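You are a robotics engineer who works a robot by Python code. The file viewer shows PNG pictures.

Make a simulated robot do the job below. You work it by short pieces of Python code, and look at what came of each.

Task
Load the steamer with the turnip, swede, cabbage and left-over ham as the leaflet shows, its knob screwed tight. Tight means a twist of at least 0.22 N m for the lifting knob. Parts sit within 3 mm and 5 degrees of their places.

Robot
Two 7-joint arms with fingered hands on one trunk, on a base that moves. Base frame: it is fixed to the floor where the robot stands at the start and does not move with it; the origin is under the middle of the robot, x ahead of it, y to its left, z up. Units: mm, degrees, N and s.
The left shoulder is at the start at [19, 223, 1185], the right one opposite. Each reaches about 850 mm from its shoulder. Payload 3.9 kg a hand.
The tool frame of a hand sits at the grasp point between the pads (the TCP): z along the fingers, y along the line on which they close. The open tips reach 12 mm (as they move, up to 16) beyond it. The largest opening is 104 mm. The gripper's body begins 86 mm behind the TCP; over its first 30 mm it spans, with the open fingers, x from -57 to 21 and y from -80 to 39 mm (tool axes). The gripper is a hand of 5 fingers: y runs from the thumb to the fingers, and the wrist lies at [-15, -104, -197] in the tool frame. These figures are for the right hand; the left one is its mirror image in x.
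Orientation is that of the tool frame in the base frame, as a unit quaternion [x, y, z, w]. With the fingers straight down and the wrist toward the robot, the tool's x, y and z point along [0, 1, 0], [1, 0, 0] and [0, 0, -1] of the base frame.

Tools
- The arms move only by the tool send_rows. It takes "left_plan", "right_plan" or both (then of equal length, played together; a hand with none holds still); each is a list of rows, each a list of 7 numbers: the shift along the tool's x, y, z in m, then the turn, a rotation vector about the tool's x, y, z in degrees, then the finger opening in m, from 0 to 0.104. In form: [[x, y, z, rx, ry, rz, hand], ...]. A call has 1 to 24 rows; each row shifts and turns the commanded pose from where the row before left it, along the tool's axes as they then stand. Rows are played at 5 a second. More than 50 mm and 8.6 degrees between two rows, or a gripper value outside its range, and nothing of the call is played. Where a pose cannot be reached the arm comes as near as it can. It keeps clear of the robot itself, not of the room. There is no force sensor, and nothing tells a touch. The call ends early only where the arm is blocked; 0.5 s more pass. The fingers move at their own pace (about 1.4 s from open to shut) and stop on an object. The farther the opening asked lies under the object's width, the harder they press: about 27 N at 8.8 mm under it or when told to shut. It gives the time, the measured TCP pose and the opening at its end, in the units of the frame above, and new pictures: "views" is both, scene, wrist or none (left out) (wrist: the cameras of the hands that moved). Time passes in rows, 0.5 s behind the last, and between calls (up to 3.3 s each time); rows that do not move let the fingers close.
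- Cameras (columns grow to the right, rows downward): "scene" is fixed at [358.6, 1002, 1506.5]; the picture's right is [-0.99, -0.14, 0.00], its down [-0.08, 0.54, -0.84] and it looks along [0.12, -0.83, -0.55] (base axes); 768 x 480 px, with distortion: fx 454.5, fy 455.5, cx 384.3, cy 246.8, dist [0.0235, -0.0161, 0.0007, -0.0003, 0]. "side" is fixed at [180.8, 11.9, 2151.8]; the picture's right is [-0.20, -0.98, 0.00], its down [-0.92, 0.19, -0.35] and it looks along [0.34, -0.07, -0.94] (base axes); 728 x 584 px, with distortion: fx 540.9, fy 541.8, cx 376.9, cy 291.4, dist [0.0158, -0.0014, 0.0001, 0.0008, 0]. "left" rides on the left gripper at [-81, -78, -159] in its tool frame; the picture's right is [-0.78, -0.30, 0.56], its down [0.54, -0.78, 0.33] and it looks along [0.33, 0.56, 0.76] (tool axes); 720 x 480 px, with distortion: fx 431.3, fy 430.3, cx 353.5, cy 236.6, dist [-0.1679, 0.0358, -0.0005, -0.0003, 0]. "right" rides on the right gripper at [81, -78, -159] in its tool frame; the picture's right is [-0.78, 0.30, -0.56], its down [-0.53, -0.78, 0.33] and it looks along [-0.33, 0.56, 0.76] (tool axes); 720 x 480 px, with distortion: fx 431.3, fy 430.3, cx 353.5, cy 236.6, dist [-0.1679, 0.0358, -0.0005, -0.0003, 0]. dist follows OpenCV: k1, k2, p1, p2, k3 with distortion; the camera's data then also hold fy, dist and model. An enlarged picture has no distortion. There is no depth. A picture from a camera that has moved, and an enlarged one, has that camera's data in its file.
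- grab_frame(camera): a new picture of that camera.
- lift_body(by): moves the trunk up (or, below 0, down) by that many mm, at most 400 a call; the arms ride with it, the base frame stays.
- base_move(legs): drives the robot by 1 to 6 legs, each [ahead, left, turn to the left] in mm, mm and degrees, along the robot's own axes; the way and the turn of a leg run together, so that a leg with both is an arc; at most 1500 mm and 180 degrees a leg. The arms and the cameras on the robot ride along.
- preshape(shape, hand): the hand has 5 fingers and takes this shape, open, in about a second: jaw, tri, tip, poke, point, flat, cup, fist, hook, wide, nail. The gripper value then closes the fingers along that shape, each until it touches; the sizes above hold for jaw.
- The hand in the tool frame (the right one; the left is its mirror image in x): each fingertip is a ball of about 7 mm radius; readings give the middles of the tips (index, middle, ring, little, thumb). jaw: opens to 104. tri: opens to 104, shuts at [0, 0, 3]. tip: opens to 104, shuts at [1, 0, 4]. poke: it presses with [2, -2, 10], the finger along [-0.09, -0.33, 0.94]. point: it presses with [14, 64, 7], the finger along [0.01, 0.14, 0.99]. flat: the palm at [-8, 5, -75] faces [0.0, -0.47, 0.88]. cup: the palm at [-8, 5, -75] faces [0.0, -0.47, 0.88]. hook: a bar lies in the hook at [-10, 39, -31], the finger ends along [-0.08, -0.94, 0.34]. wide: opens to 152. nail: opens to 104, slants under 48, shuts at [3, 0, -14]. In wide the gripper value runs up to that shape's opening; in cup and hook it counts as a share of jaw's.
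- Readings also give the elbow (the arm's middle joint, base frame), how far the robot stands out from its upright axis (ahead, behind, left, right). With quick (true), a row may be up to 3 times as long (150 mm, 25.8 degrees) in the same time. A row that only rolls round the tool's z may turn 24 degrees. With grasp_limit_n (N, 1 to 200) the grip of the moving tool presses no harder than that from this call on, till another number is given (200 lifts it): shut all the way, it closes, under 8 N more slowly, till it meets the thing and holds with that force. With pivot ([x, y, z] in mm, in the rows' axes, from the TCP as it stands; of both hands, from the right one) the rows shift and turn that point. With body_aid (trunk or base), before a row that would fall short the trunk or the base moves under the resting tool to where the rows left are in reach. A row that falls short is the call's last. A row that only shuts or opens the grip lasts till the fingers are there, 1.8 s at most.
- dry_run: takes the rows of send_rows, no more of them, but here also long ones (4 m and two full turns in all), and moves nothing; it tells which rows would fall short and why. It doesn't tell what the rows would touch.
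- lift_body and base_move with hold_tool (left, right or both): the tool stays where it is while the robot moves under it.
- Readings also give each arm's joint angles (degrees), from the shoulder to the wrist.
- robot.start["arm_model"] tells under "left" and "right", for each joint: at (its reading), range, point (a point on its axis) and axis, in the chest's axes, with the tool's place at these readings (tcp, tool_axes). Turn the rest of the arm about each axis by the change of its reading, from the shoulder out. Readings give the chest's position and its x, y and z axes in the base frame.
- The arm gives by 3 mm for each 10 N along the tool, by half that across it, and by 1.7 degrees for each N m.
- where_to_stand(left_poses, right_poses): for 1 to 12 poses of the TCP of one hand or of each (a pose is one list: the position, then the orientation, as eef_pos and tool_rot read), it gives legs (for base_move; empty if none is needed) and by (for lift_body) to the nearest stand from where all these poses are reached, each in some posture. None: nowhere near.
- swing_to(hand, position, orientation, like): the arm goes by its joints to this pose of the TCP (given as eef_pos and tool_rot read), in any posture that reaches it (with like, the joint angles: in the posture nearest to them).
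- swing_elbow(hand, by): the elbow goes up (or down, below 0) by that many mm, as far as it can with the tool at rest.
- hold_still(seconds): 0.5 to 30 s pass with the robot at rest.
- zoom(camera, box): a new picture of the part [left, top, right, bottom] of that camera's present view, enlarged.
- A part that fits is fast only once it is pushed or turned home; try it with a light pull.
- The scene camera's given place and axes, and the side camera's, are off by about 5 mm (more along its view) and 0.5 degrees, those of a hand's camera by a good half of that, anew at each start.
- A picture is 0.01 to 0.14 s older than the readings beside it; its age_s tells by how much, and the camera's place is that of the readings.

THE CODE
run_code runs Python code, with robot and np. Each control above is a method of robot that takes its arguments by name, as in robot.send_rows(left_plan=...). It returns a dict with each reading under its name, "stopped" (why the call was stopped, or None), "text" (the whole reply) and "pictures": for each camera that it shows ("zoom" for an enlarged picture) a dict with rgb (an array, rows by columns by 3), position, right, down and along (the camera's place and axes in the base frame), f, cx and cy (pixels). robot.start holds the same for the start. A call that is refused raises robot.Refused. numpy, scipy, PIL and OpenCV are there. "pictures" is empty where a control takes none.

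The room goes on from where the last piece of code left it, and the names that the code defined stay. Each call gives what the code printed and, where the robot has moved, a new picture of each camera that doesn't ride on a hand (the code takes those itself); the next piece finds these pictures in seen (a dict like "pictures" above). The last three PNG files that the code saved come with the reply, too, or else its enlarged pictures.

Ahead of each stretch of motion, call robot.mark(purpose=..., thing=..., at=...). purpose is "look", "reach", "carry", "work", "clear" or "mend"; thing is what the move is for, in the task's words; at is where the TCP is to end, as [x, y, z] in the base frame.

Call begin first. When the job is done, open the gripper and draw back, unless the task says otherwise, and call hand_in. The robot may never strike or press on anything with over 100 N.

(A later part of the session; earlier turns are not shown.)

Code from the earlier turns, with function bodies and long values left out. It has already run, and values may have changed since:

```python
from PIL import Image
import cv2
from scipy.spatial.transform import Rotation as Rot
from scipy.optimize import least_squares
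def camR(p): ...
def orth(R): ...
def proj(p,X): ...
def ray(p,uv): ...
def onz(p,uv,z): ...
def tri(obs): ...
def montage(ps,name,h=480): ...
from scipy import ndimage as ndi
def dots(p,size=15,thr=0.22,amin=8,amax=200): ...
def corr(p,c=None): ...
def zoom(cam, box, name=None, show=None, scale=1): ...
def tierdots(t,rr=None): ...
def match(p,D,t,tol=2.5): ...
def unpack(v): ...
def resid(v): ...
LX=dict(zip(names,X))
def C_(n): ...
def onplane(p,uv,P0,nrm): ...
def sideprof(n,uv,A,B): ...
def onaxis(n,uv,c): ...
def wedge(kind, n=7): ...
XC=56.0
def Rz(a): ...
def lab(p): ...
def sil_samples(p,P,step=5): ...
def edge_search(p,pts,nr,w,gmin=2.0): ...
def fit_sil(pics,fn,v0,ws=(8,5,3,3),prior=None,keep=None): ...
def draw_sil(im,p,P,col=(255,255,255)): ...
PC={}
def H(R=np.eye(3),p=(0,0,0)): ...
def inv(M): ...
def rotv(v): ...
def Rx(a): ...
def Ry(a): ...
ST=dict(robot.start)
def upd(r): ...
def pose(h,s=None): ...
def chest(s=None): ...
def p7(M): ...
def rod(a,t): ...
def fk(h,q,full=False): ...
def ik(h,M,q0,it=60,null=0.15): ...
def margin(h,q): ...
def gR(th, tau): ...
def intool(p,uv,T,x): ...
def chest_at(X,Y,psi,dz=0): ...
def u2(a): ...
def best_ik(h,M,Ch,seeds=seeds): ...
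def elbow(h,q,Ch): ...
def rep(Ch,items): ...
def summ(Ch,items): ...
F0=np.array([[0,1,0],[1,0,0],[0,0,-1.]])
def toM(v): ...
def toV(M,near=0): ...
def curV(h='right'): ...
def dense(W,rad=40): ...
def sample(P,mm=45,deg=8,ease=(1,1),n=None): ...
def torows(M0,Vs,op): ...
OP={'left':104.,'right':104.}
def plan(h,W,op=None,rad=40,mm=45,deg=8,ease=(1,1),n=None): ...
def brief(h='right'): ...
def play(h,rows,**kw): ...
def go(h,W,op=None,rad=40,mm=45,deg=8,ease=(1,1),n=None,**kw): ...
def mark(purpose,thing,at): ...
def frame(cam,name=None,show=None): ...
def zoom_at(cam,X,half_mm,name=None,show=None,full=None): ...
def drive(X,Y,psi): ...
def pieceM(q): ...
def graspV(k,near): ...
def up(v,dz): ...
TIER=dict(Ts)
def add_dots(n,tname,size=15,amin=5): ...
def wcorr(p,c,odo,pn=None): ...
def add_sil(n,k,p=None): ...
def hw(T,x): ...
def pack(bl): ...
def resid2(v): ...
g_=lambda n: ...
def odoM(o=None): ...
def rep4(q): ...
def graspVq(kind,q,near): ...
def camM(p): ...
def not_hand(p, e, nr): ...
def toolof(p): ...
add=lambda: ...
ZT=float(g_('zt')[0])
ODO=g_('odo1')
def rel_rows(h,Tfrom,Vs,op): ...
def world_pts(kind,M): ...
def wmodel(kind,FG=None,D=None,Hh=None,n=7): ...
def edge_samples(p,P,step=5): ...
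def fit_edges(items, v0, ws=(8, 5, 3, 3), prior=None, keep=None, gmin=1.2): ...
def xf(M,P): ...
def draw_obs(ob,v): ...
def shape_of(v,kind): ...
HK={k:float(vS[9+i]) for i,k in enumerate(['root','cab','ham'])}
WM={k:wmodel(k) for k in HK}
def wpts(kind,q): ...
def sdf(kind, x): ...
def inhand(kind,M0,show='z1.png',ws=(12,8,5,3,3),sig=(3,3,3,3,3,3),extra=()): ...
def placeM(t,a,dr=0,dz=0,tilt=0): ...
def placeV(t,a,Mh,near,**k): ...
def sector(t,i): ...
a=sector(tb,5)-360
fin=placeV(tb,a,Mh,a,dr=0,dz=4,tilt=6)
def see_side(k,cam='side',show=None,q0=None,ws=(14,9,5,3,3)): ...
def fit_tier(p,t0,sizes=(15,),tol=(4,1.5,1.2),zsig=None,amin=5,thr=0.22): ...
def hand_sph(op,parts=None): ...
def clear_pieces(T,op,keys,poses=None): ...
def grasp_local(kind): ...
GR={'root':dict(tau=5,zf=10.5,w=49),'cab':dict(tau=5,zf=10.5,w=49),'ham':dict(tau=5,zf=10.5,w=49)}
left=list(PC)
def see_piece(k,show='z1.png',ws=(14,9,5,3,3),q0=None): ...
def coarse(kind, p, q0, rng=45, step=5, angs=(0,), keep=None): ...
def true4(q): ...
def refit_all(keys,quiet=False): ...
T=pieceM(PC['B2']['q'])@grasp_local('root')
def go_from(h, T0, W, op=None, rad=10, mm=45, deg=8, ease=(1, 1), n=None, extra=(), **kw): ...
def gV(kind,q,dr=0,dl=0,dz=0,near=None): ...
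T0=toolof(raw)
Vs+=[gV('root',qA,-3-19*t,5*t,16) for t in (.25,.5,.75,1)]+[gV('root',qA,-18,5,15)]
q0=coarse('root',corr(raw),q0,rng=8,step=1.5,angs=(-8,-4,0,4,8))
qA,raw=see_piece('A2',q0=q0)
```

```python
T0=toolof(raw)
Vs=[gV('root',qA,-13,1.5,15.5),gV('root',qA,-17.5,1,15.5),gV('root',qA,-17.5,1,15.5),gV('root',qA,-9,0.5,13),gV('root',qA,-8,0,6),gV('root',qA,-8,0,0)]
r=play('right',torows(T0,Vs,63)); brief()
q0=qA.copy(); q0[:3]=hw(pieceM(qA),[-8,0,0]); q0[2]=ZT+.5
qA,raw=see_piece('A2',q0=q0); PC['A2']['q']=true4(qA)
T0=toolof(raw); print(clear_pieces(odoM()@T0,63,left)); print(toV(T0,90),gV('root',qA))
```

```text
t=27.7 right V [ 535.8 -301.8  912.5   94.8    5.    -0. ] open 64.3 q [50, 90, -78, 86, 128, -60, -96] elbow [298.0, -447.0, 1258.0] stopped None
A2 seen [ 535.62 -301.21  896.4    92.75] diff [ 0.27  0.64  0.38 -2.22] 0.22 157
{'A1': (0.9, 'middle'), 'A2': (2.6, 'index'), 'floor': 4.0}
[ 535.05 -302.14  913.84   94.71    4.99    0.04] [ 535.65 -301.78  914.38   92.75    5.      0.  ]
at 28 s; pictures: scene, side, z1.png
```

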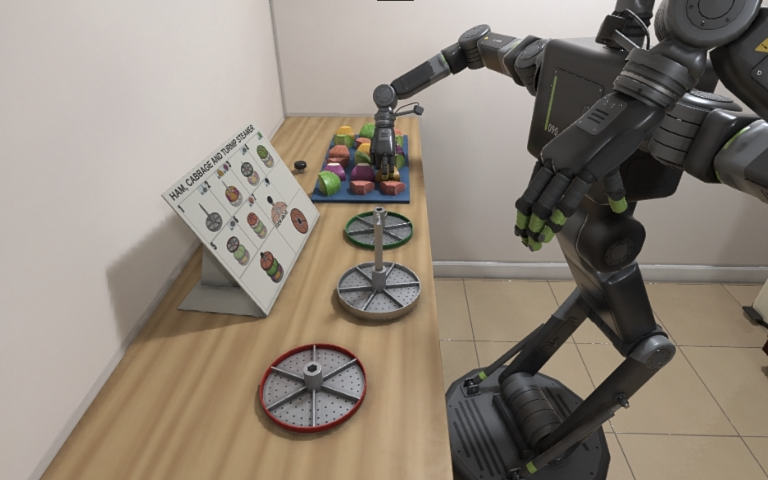

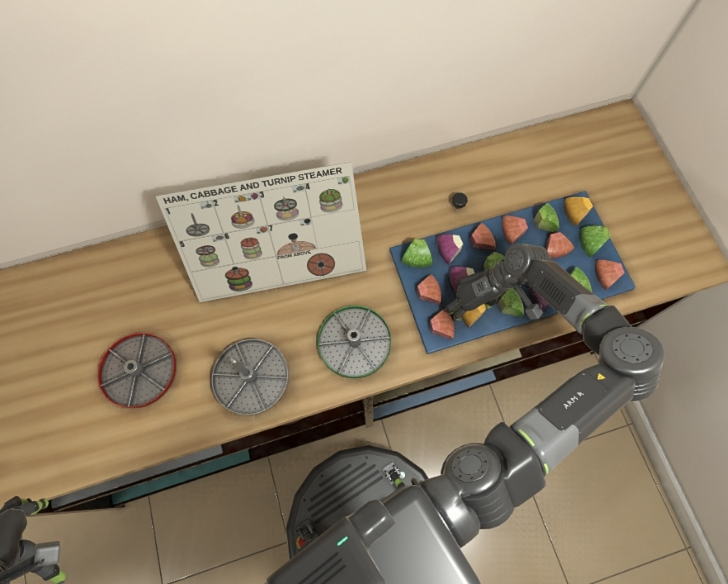

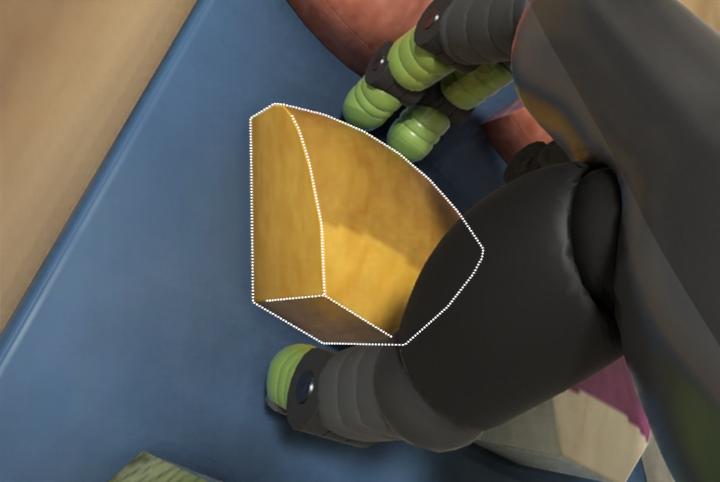

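```python
mark('reach','swede wedge',curV())
r=play('right',[[0,0,0,0,0,0,0.]],grasp_limit_n=12); brief(); print(ST['right_fingertips'])
Mh,raw=inhand('root',inv(T0)@pieceM(qA),'z1.png')
c=curV(); mark('carry','swede wedge',fin)
r=play('right',torows(toM(c),[up(c,4),up(c,12),up(c,25)],0)); brief(); print(ST['right_fingertips'])
Mh2,raw=inhand('root',Mh,'z2.png',sig=(4,4,4,6,6,6))
```

```text
t=28.9 right V [ 535.6 -301.8  912.6   94.8    5.    -0. ] open 48.7 q [50, 90, -78, 86, 128, -61, -96] elbow [298.0, -447.0, 1258.0] stopped None
[[9.0, 30.3, 3.2], [-9.3, 30.4, 4.5], [-24.7, -7.0, -57.5], [-35.5, -7.9, -63.2], [-0.1, -33.6, 3.7]]
in hand shift [-2.28 -0.59  0.09 -0.92  0.09  0.06] 0.19 148 tips r,y,z [[87.0, 11.0, 11.8], [87.6, -7.3, 10.1], [23.6, -0.3, 16.5]] dist [4.8 5.1 5.5]
t=30.0 right V [ 536.1 -301.4  938.4   94.8    5.    -0. ] open 48.1 q [52, 92, -76, 88, 127, -63, -93] elbow [285.0, -450.0, 1268.0] stopped None
[[9.0, 30.3, 3.2], [-9.3, 30.4, 4.5], [-25.8, -6.0, -65.1], [-37.4, -5.6, -69.8], [-0.1, -33.6, 3.7]]
in hand shift [-0.61  0.56  0.47  1.48  0.47 -0.56] 0.34 143 tips r,y,z [[87.4, 11.0, 11.3], [88.2, -7.2, 10.1], [24.1, -0.7, 15.8]] dist [5.2 5.7 5. ]
at 30 s; pictures: scene, side, z1.png, z2.png
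```

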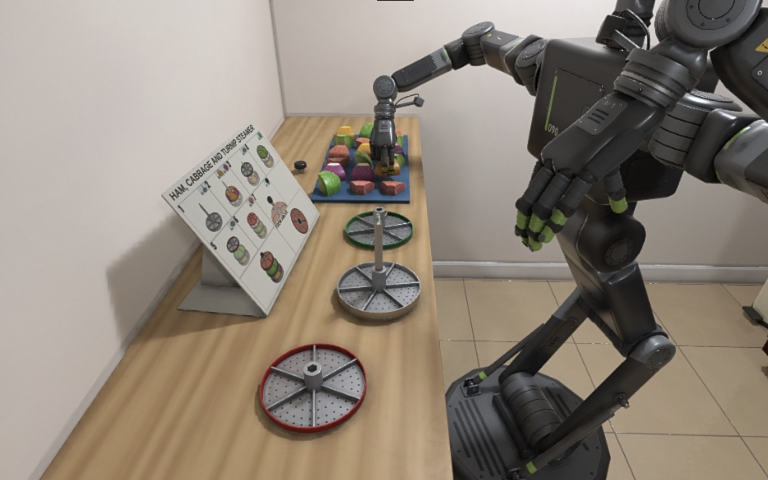

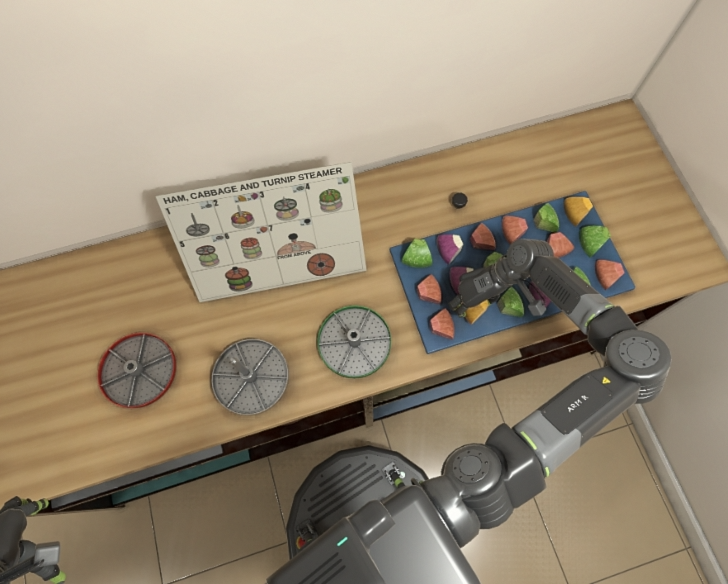

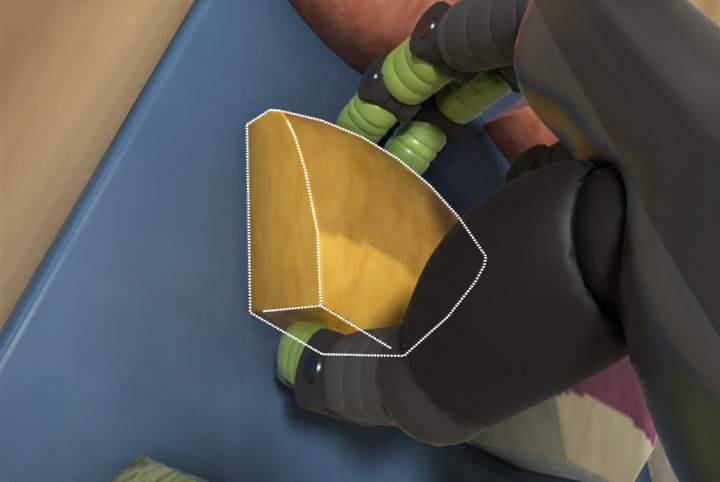

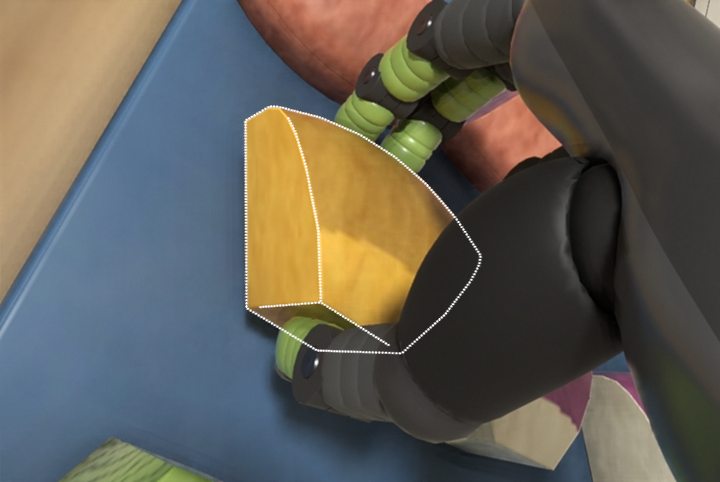

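```python
Mh=Mh2
def cyl_d(r,z,R,top): 
    dr=r-R; dz=z-top; return np.where((dr>0)&(dz>0),np.hypot(dr,dz),np.maximum(dr,dz))
def clear_tier(T,op,t,hub,dy=0):
    S,nm=hand_sph(op); P=xf(T,S[:,:3]+[0,dy,0]); r=np.linalg.norm(P[:,:2]-t[:2],axis=1); z=P[:,2]; res={}
    for n,d in [('hub',cyl_d(r,z,15,t[2]+hub)),('post',np.minimum(cyl_d(r,z,8.1,1060),cyl_d(r,z,4.1,1078))),('rim',cyl_d(np.abs(r-86.75),z,1.25,t[2]+12))]:
        c=d-S[:,3]; i=c.argmin(); res[n]=(round(float(c[i]),1),nm[i])
    return res
tb=np.array([482.77,243.19,895.5,15.67])
for tilt in (8,10,12,14):
    for dr in (0,-1):
        T=placeM(tb,a,dr,9,tilt)@inv(Mh); print(tilt,dr,clear_tier(T,48.5,tb,52.3,-1.6),clear_tier(T@H(np.eye(3),[0,2,0]),58,tb,52.3))
```

```text
8 0 {'hub': (-0.3, 'thumb'), 'post': (-5.7, 'wrist'), 'rim': (0.5, 'middle')} {'hub': (-0.2, 'thumb'), 'post': (-3.7, 'wrist'), 'rim': (3.4, 'index')}
8 -1 {'hub': (-1.3, 'thumb'), 'post': (-6.4, 'wrist'), 'rim': (0.3, 'middle')} {'hub': (-1.2, 'thumb'), 'post': (-4.5, 'wrist'), 'rim': (2.6, 'index')}
10 0 {'hub': (1.4, 'thumb'), 'post': (0.1, 'wrist'), 'rim': (0.3, 'middle')} {'hub': (1.6, 'thumb'), 'post': (2.3, 'wrist'), 'rim': (3.4, 'index')}
10 -1 {'hub': (0.5, 'thumb'), 'post': (-0.6, 'wrist'), 'rim': (0.1, 'middle')} {'hub': (0.6, 'thumb'), 'post': (1.5, 'wrist'), 'rim': (2.5, 'index')}
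12 0 {'hub': (3.5, 'thumb'), 'post': (6.2, 'wrist'), 'rim': (0.2, 'middle')} {'hub': (3.4, 'thumb'), 'post': (8.4, 'wrist'), 'rim': (3.4, 'index')}
12 -1 {'hub': (2.6, 'thumb'), 'post': (5.4, 'wrist'), 'rim': (-0.1, 'middle')} {'hub': (2.4, 'thumb'), 'post': (7.6, 'wrist'), 'rim': (2.5, 'index')}
14 0 {'hub': (5.2, 'thumb'), 'post': (10.8, 'thumb'), 'rim': (0.1, 'middle')} {'hub': (5.1, 'thumb'), 'post': (11.3, 'thumb'), 'rim': (3.4, 'index')}
14 -1 {'hub': (4.2, 'thumb'), 'post': (9.8, 'thumb'), 'rim': (-0.2, 'middle')} {'hub': (4.1, 'thumb'), 'post': (10.3, 'thumb'), 'rim': (2.5, 'index')}
at 30 s; pictures: none, as the robot has not moved
```

```python
PL=dict(dr=-1,dz=9.5,tilt=12)
hv=placeV(tb,a,Mh,a,dr=5,dz=40,tilt=12); fin=placeV(tb,a,Mh,a,**PL); mark('carry','swede wedge',fin)
c=curV(); w1=up(c,70); w2=np.r_[hv[0]+12,110,1010,hv[3:]]; w3=up(hv,35)+[8,0,0,0,0,0]
go('right',[w1,w2,w3,hv],op=0,rad=[35,60,35],ease=(1,2))
Mh2,raw=inhand('root',Mh,'z1.png',sig=(4,4,4,6,6,6))
rt=zoom_at('right',tb[:3],95,None,'z2.png'); print(fit_tier(corr(rt),tb,sizes=(17,)))
zoom_at('scene',[510,240,950],80,None,'z3.png');
```

```text
t=34.9 right V [545.3 226.2 957.2 -11.6  16.6  -0.5] open 48.1 q [69, 12, -76, 80, 48, -98, 95] elbow [460.0, -81.0, 1154.0] stopped None
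in hand shift [ 0.17  0.02 -0.56  0.44  0.45  0.42] 0.22 145 tips r,y,z [[87.2, 10.9, 12.0], [87.8, -7.3, 11.2], [23.8, -0.4, 16.1]] dist [5.  5.3 5.3]
(array([482.65, 244.75, 895.62,  15.65]), 55, 0.36)
at 35 s; pictures: scene, side, z1.png, z2.png, z3.png
```

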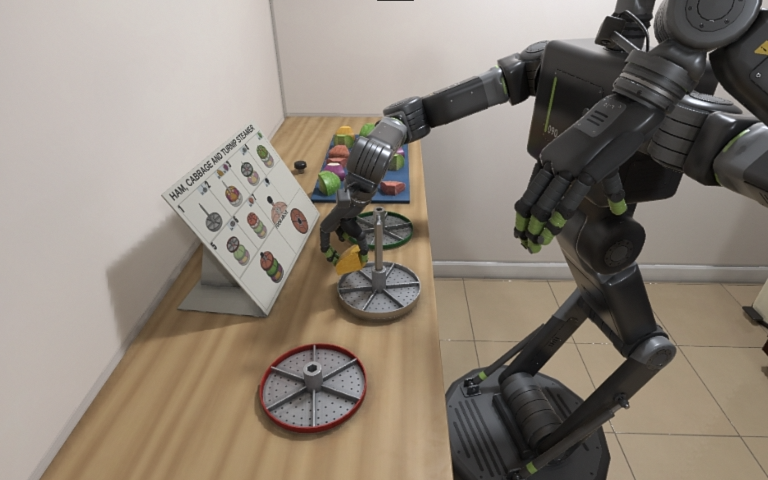

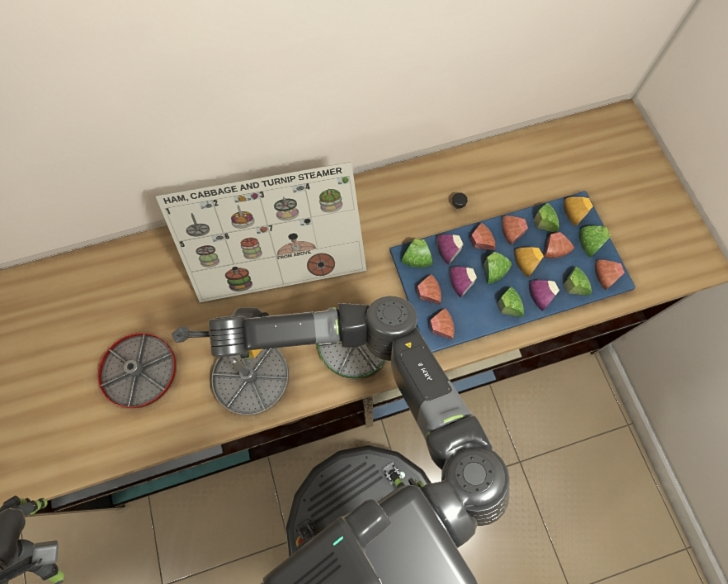

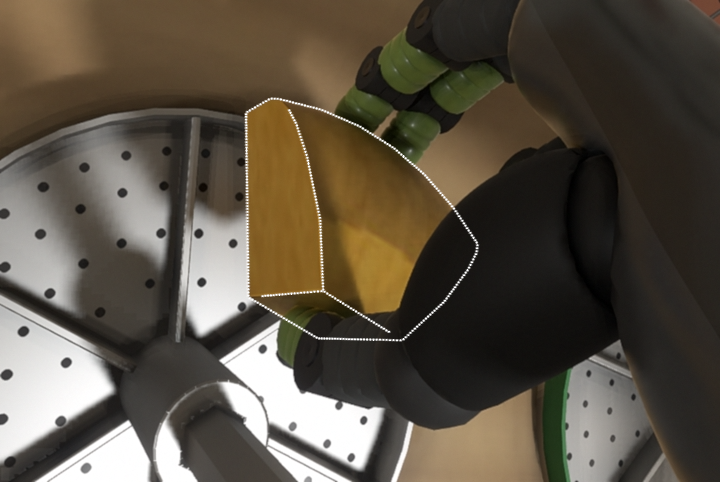

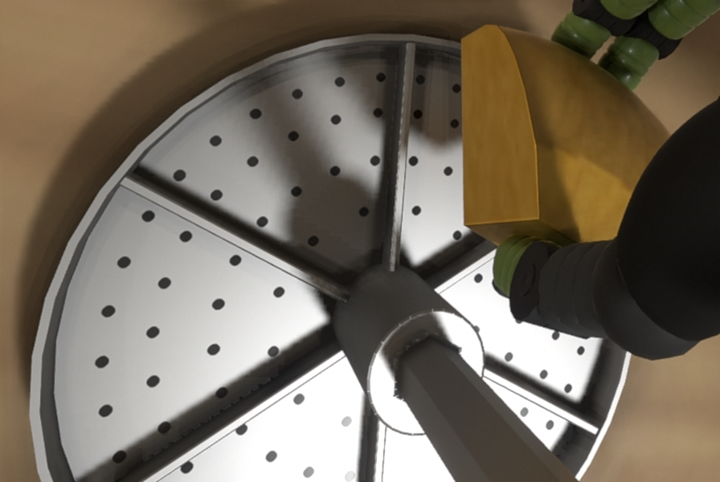

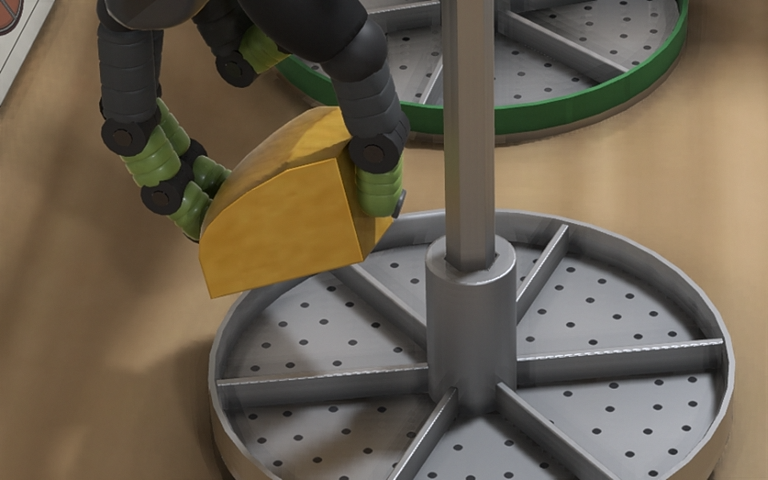

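```python
Mh=Mh2; tb=fit_tier(corr(rt),tb,sizes=(17,))[0]; T0=toolof(rt); a=sector(tb,5)-360
def in_sector(t,a,M):
    # wedge frame M as (dr, dl, dz of the outer bottom edge; yaw, tilt, roll)
    L=inv(H(Rz(a),t[:3]))@M; e=hw(L,[83-XC,0,0]); ang=Rot.from_matrix(L[:3,:3]).as_euler('ZYX',degrees=True)
    return np.r_[e-[83,0,0],ang]
print('now',in_sector(tb,a,T0@Mh))
r=go_from('right',T0,[placeV(tb,a,Mh,a,dr=0,dz=22,tilt=12),placeV(tb,a,Mh,a,**PL)],op=0,rad=8,mm=14,ease=(0,1))
Mh2,raw=inhand('root',Mh,'z1.png',sig=(2,2,2,3,3,3))
rt=zoom_at('right',tb[:3],95); tb2,nd,er=fit_tier(corr(rt),tb,sizes=(17,)); print(tb2,nd,er,'now',in_sector(tb2,a,toolof(rt)@Mh2))
def fixed_fit(kind,M0,cams_=('scene',),show=None,sig=(3,3,3,3,3,3),ws=(10,6,4,3,3),half=70):
    Mv=lambda v:M0@H(rotv(v[3:6]),v[:3])
    items=[(corr(zoom_at(c,hw(M0,[0,0,18]),half)),lambda v:xf(Mv(v),WM[kind])) for c in cams_]
    v,med,nn,obs=fit_edges(items,np.zeros(6),ws=ws,keep=not_hand,prior=lambda v:v/np.array(sig)*.5)
    if show:
        ims=[draw_obs(o,v) for o in obs]
        montage([cv2.resize(i,None,fx=480/i.shape[0],fy=480/i.shape[0]) for i in ims],show)
    return Mv(v),round(med,2),nn
tB=TIER['base']; M0=placeM(tB,a,**PL); Mf,med,nn=fixed_fit('root',M0,show='z2.png'); print('scene',in_sector(tB,a,Mf),med,nn)
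```

```text
now [ 3.76 -1.45 38.31  0.65 12.47  0.31]
t=36.0 right V [542.7 229.5 927.5 -12.4  16.2  -0.4] open 48.1 q [67, 11, -78, 78, 46, -95, 97] elbow [458.0, -79.0, 1145.0] stopped None
in hand shift [ 0.14  0.   -0.21  0.15 -0.13  0.06] 0.16 123 tips r,y,z [[87.1, 10.9, 12.1], [87.6, -7.3, 11.4], [23.7, -0.3, 16.4]] dist [4.9 5.2 5.4]
[482.02 244.89 896.26  15.64] 44 0.47 now [ 0.31 -0.38  8.02 -0.13 12.11  0.25]
scene [-0.51  1.05  9.06 -0.14 11.96  0.11] 0.19 144
at 36 s; pictures: scene, side, z1.png, z2.png
```

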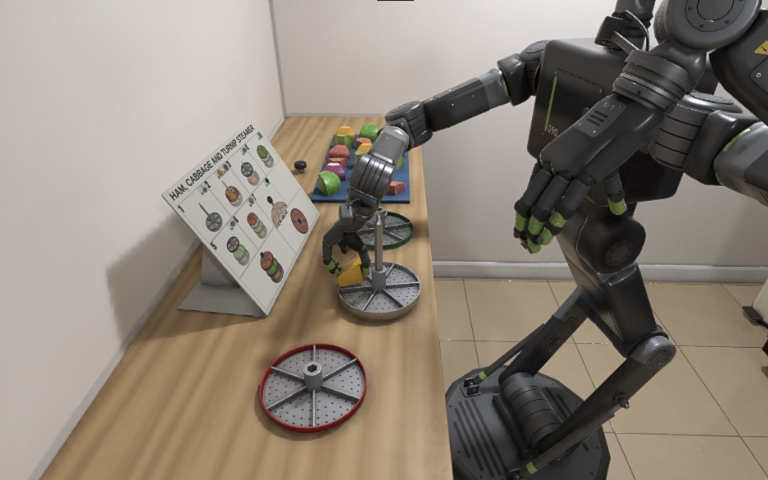

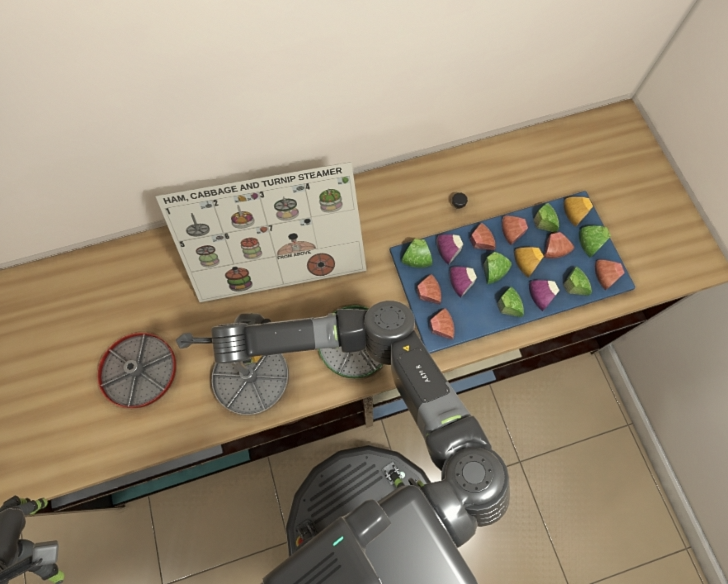

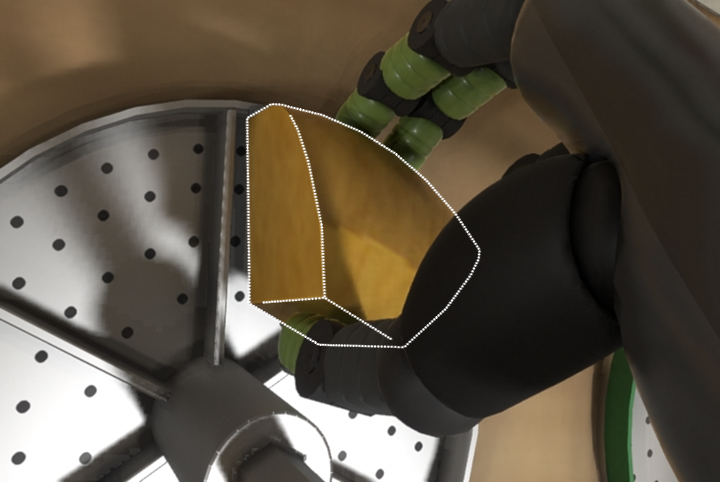

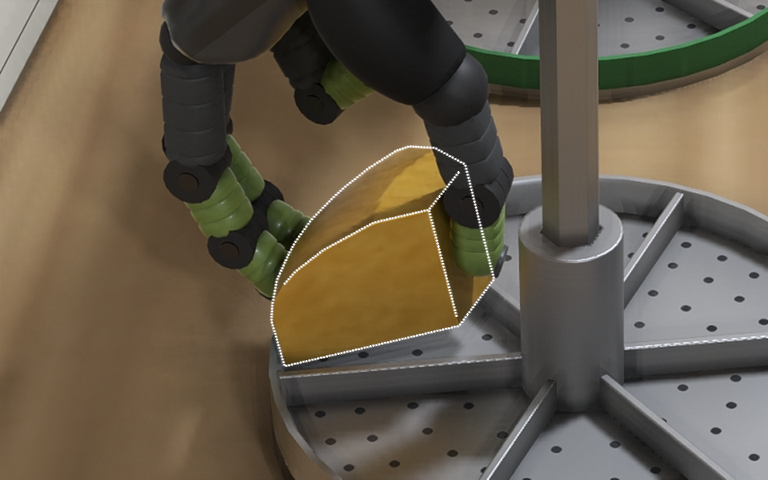

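```python
def release(op=57,lift=45,shift=0.7):
    c=curV(); u=np.r_[u2(c[3]),0,0,0]
    Vs=[c+shift*u,c+shift*u,up(c,5)+shift*u,up(c,15)+shift*u,up(c,30)+(shift+1)*u,up(c,lift)+(shift+3)*u]
    mark('clear','hand, from the wedge',Vs[-1])
    r=play('right',torows(toM(c),Vs,op)); brief(); return r
release()
def check_tier(name,cams_=('side','scene'),zsig=0.3):
    t=TIER[name]; out=[]
    for c in cams_:
        p=corr(zoom_at(c,t[:3],100)); out.append(fit_tier(p,t,sizes=(15,),zsig=zsig,tol=(3,1.5,1.0)))
    return out
print(TIER['base'],check_tier('base'))
def seat(kind,t,a,cams_=('scene','side'),show='z1.png',M0=None):
    M0=placeM(t,a) if M0 is None else M0
    Mf,med,nn=fixed_fit(kind,M0,cams_,show,sig=(5,5,1,2,2,5),ws=(12,8,5,3,3))
    L=inv(H(Rz(a),t[:3]))@Mf; print('seat: middle off',(L[:3,3]-[XC,0,0]).round(1),'yaw,tilt,roll',in_sector(t,a,Mf)[3:].round(1),med,nn); return Mf
Mf=seat('root',TIER['base'],a)
frame('right',None,'z2.png');
```

```text
t=38.4 right V [543.  227.4 973.  -12.4  16.1  -0.4] open 56.8 q [71, 11, -76, 81, 48, -100, 96] elbow [461.0, -78.0, 1164.0] stopped None
[480.56 244.32 895.94  15.64] [(array([480.64, 244.31, 895.93,  15.64]), 72, 0.13), (array([480.55, 244.45, 895.96,  15.66]), 56, 0.35)]
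seat: middle off [ 2.  -0.5 -0.6] yaw,tilt,roll [-0.1  0.2 -1.8] 0.54 263
at 38 s; pictures: scene, side, z1.png, z2.png
```

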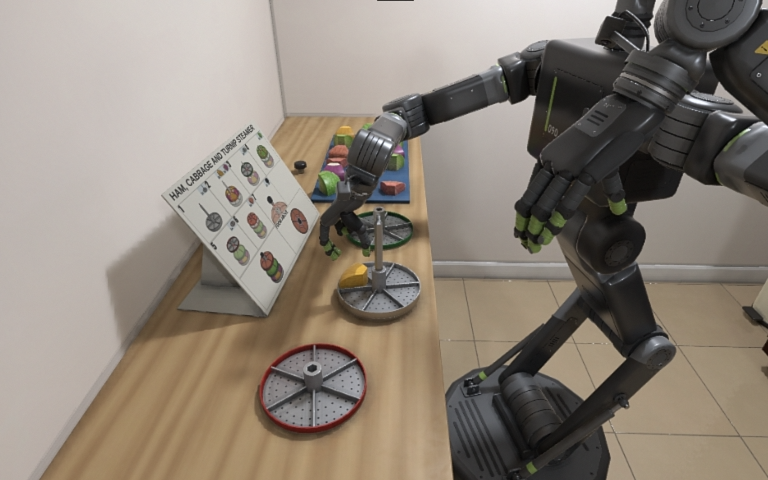

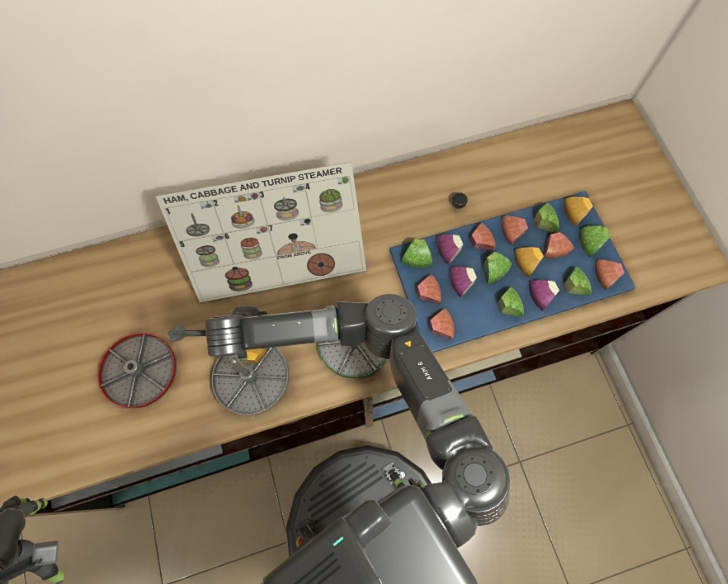

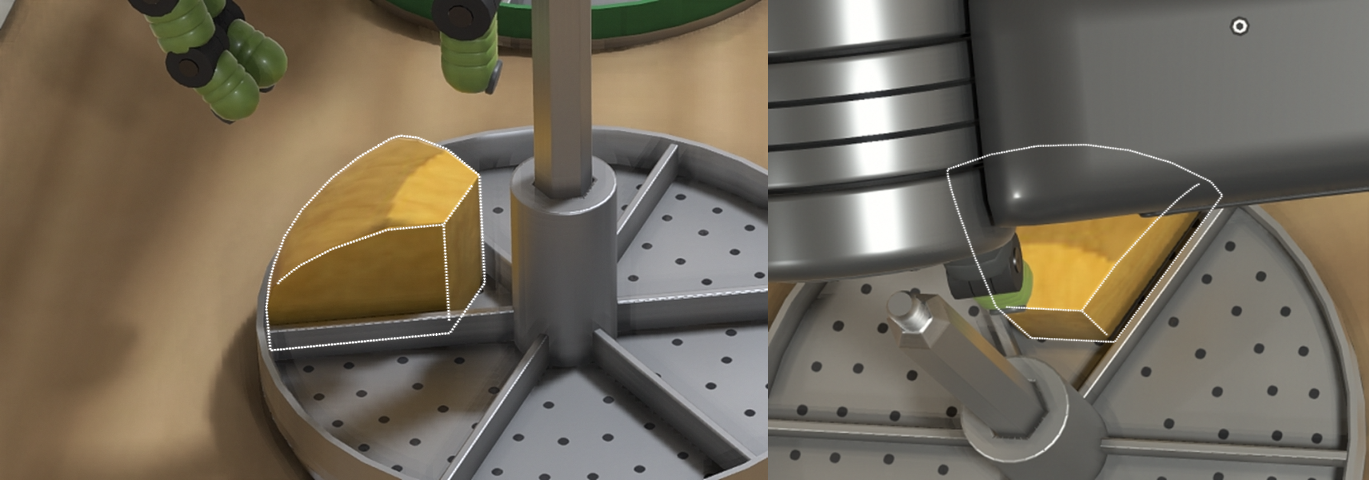

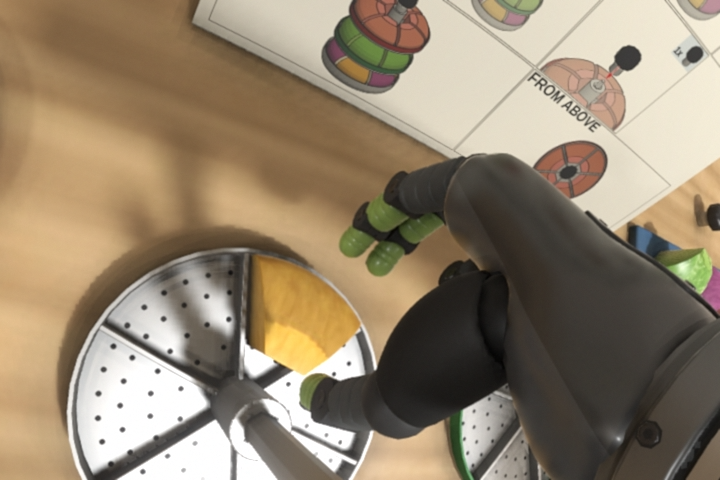

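```python
def fit_edges(items,v0,ws=(8,5,3,3),prior=None,keep=None,gmin=1.2,keep3=None):
    v=np.array(v0,float)
    for w in ws:
        obs=[]
        for p,fn in items:
            P=fn(v); S=edge_samples(p,P); a=S[:,0].astype(int); b=S[:,1].astype(int); t=S[:,2:3]; nr=S[:,3:]; X=P[a]*(1-t)+P[b]*t
            pts=proj(p,X); e,ok=edge_search(p,pts,nr,w,gmin)
            if keep is not None: ok&=keep(p,e,nr)
            if keep3 is not None: ok&=keep3(X)
            obs.append((p,fn,a[ok],b[ok],t[ok],nr[ok],e[ok]))
        def rs(v):
            r=[np.zeros(1)]
            for p,fn,a,b,t,nr,e in obs:
                if len(a): P=fn(v); r.append(((proj(p,P[a]*(1-t)+P[b]*t)-e)*nr).sum(1))
            if prior is not None: r.append(prior(v))
            return np.concatenate(r)
        s=least_squares(rs,v,loss='cauchy',f_scale=max(.8,w/4),max_nfev=30); v=s.x
    return v,np.median(np.abs(s.fun)),len(s.fun),obs
def seat(kind,t,a,cams_=('scene','side'),show='z1.png',v0=(0,0,0),sig=(5,5,.3,.5,.5,5),pics=None,quiet=False):
    M0=placeM(t,a); Mv=lambda v:M0@H(rotv(v[3:6]),v[:3])
    ps=pics or [corr(zoom_at(c,hw(M0,[0,0,20]),60)) for c in cams_]
    v,med,nn,obs=fit_edges([(p,lambda v:xf(Mv(v),WM[kind])) for p in ps],[v0[0],v0[1],0,0,0,v0[2]],ws=(12,8,5,3,3),keep=not_hand,keep3=lambda X:X[:,2]>t[2]+13.5,prior=lambda v:v/np.array(sig)*.5)
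    if show: montage([cv2.resize(i,None,fx=420/i.shape[0],fy=420/i.shape[0]) for i in [draw_obs(o,v) for o in obs]],show)
    if not quiet: print('seat: out, side, up, roll, tilt, yaw',v.round(1),round(med,2),nn)
    return v
v=seat('root',TIER['base'],a); v=seat('root',TIER['base'],a,('scene',),None)
rt=zoom_at('right',tb[:3],95); tb2,nd,er=fit_tier(corr(rt),tb,sizes=(17,)); v=seat('root',tb2,a,('right',),'z2.png')
p=zoom('right',[530,135,615,205],'R_above2')
g=p['rgb']; hsv=cv2.cvtColor(g,cv2.COLOR_RGB2HSV); m=((hsv[...,1]>70)|(hsv[...,2]<120)).astype(np.uint8); m=ndi.binary_fill_holes(cv2.morphologyEx(m,cv2.MORPH_CLOSE,np.ones((5,5)))); m=ndi.binary_opening(m,np.ones((9,9))); lb,n_=ndi.label(m); m=lb==lb[240,360]
cnt=max(cv2.findContours(m.astype(np.uint8),cv2.RETR_EXTERNAL,cv2.CHAIN_APPROX_NONE)[0],key=len)[:,0].astype(float)
LA,LB,LC=LX['leaf2'],LX['leaf3'],np.array([692.2,349.07,885.62]); 
e1=np.array([0,-1.,0]); e2=LB-LA; e2[1]=0; e2/=np.linalg.norm(e2); nn_=np.cross(e1,e2)
pc=corr(p); Q=onplane(pc,cnt,LA,nn_); q2=np.c_[(Q-LA)@e1,(Q-LA)@e2]; s=least_squares(lambda v:np.linalg.norm(q2-v[:2],axis=1)-v[2],np.r_[q2.mean(0),30],loss='soft_l1',f_scale=.1); print(s.x,np.std(s.fun))
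N=900; sc=s.x[2]/88.3; xs=(np.arange(N)-N/2)/4.8*sc; XX,YY=np.meshgrid(xs,-xs); W3=LA+(XX.ravel()+s.x[0])[:,None]*e1+(YY.ravel()+s.x[1])[:,None]*e2
uv=proj(pc,W3).astype(np.float32); rect=cv2.remap(g,uv[:,0].reshape(N,N),uv[:,1].reshape(N,N),cv2.INTER_CUBIC); Image.fromarray(rect).save('z3.png')
```

```text
seat: out, side, up, roll, tilt, yaw [ 2.2  0.8 -0.5 -0.5 -0.2  1.2] 0.44 231
seat: out, side, up, roll, tilt, yaw [ 0.7  4.   1.9 -0.1 -0.1  2. ] 0.38 168
seat: out, side, up, roll, tilt, yaw [2.  1.4 0.1 0.2 0.2 1.2] 0.26 123
[-101.77   33.31   36.68] 2.651473994538168
at 38 s; pictures: z1.png, z2.png, z3.png
```

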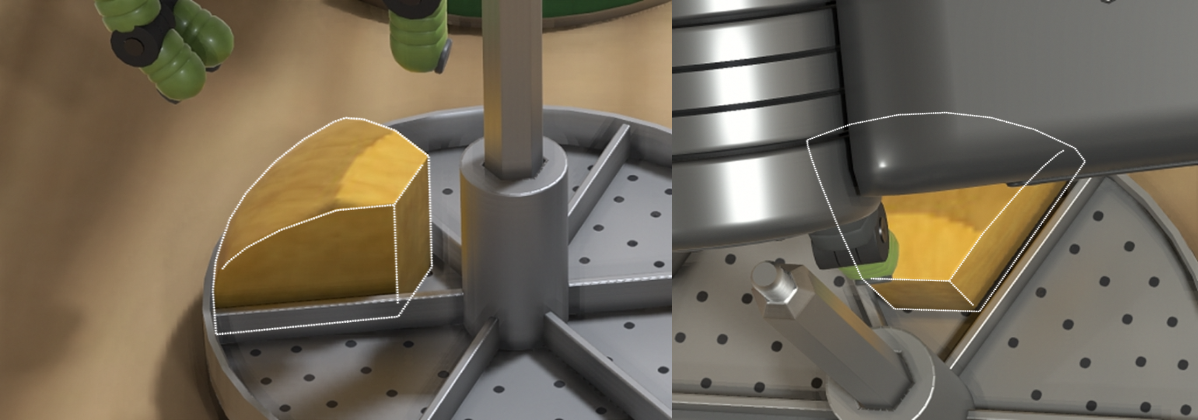

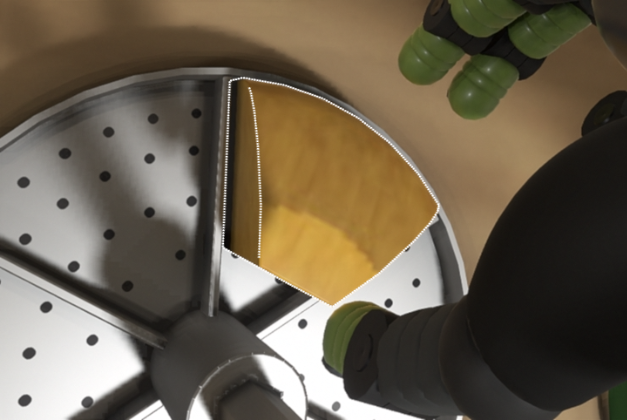

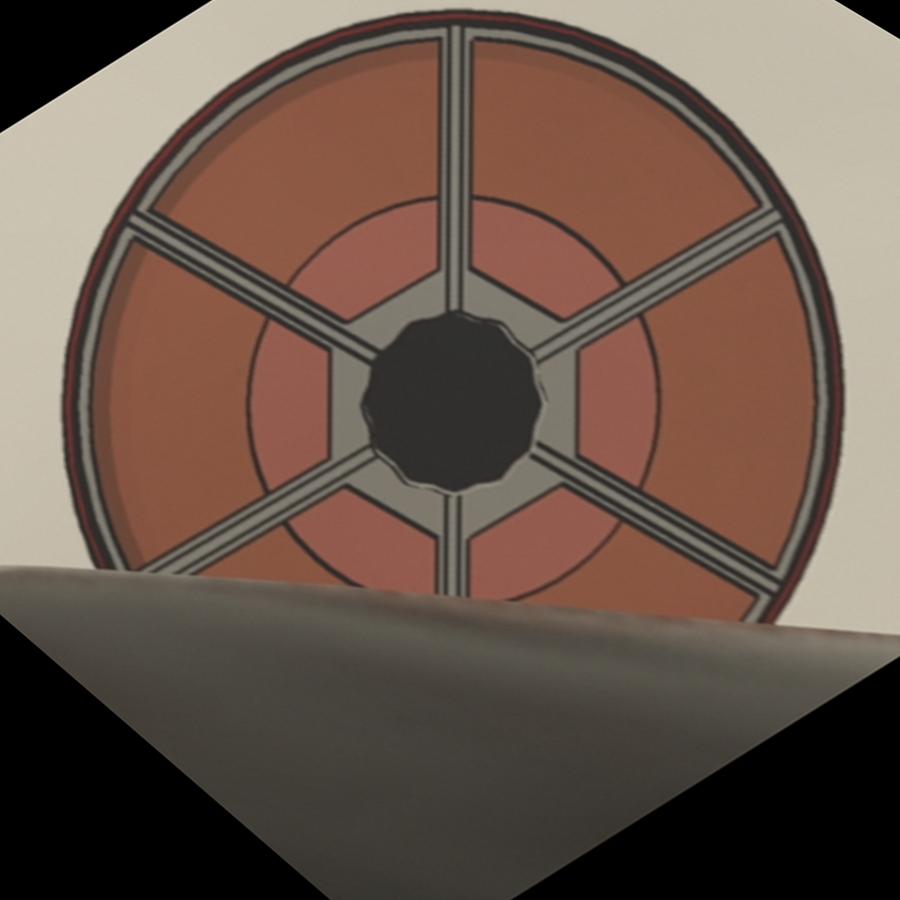

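```python
NOM=-1.1
def tipsF(op): return np.array([0,op/2+7.3,4.5])
def fingerV(t,a,r,h,tau,op,dl=0,yaw=0):
    R=Rz(yaw)@F0@Rx(tau); return toV(H(Rz(a),t[:3])@H(R,np.array([r,dl,h])-R@tipsF(op)),a)
def touch_r(kind,h,rho):
    from scipy.optimize import brentq
    return brentq(lambda r:sdf(kind,[[r-XC,9.3,h]])[0]-rho,70,100)
for k in HK: print(k,[round(touch_r(k,21.5,rho),1) for rho in (5,6,7)])
print(ST['right_fingertips'])
T0=toolof(rt); tb=tb2; rr0=touch_r('root',21.5,6)
for tau in (28,32): print(clear_tier(toM(fingerV(tb,a,rr0+NOM,21.5,tau,57)),57,tb,52.3))
Vs=list(sample(dense([toV(T0,a),fingerV(tb,a,rr0+9,42,28,57),fingerV(tb,a,rr0+6,21.5,32,57)],10),20,7,(0,1)))
Vs+=[fingerV(tb,a,rr0+2,21.5,32,57),fingerV(tb,a,rr0+NOM,21.5,32,57),fingerV(tb,a,rr0+NOM,21.5,32,57)]
mark('work','swede wedge',Vs[-1]); rows=torows(T0,Vs,57); print(robot.dry_run(right_plan=rows)['text'][:200])
r=play('right',rows); brief()
rt=zoom_at('right',tb[:3],95); tb2,nd,er=fit_tier(corr(rt),tb,sizes=(17,)); print(tb2,nd,er); v=seat('root',tb2,a,('right',),'z1.png')
print('tips',xf(inv(H(Rz(a),tb2[:3]))@toolof(rt),np.array(ST['right_fingertips'])[[0,1,4]]).round(1))
zoom_at('scene',[530,235,930],65,None,'z2.png'); print(check_tier('base'))
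```

```text
root [85.8, 86.8, 87.9]
cab [86.2, 87.3, 88.3]
ham [85.2, 86.3, 87.4]
[[8.8, 35.2, 4.1], [-9.3, 35.0, 4.4], [-25.3, -8.2, -57.5], [-35.6, -8.1, -63.4], [0.1, -36.9, 2.9]]
{'hub': (1.6, 'thumb'), 'post': (5.8, 'nail'), 'rim': (3.0, 'middle')}
{'hub': (6.4, 'thumb'), 'post': (8.4, 'nail'), 'rim': (3.0, 'middle')}
every row is in reach
right fingertips at the last pose, as now bent (base frame): [[568.0, 232.0, 918.0], [563.0, 214.0, 918.0], [555.0, 200.0, 992.0], [555.0, 189.0, 997.0], [507.0, 238.0, 957.0]]
t=39.7 right V [537.7 228.2 938.9 -14.9  31.7  -0.2] open 56.8 q [66, 11, -70, 70, 57, -96, 89] elbow [453.0, -76.0, 1139.0] stopped None
[483.1  244.59 896.81  15.63] 57 0.47
seat: out, side, up, roll, tilt, yaw [-1.4  0.4 -1.9  0.2 -0.3  0.6] 0.15 118
tips [[85.7  8.9 21.3]
 [85.2 -9.2 21.2]
 [25.   0.8 60.4]]
[(array([480.64, 244.31, 895.92,  15.65]), 75, 0.14), (array([480.56, 244.46, 895.98,  15.66]), 56, 0.36)]
at 40 s; pictures: scene, side, z1.png, z2.png
```

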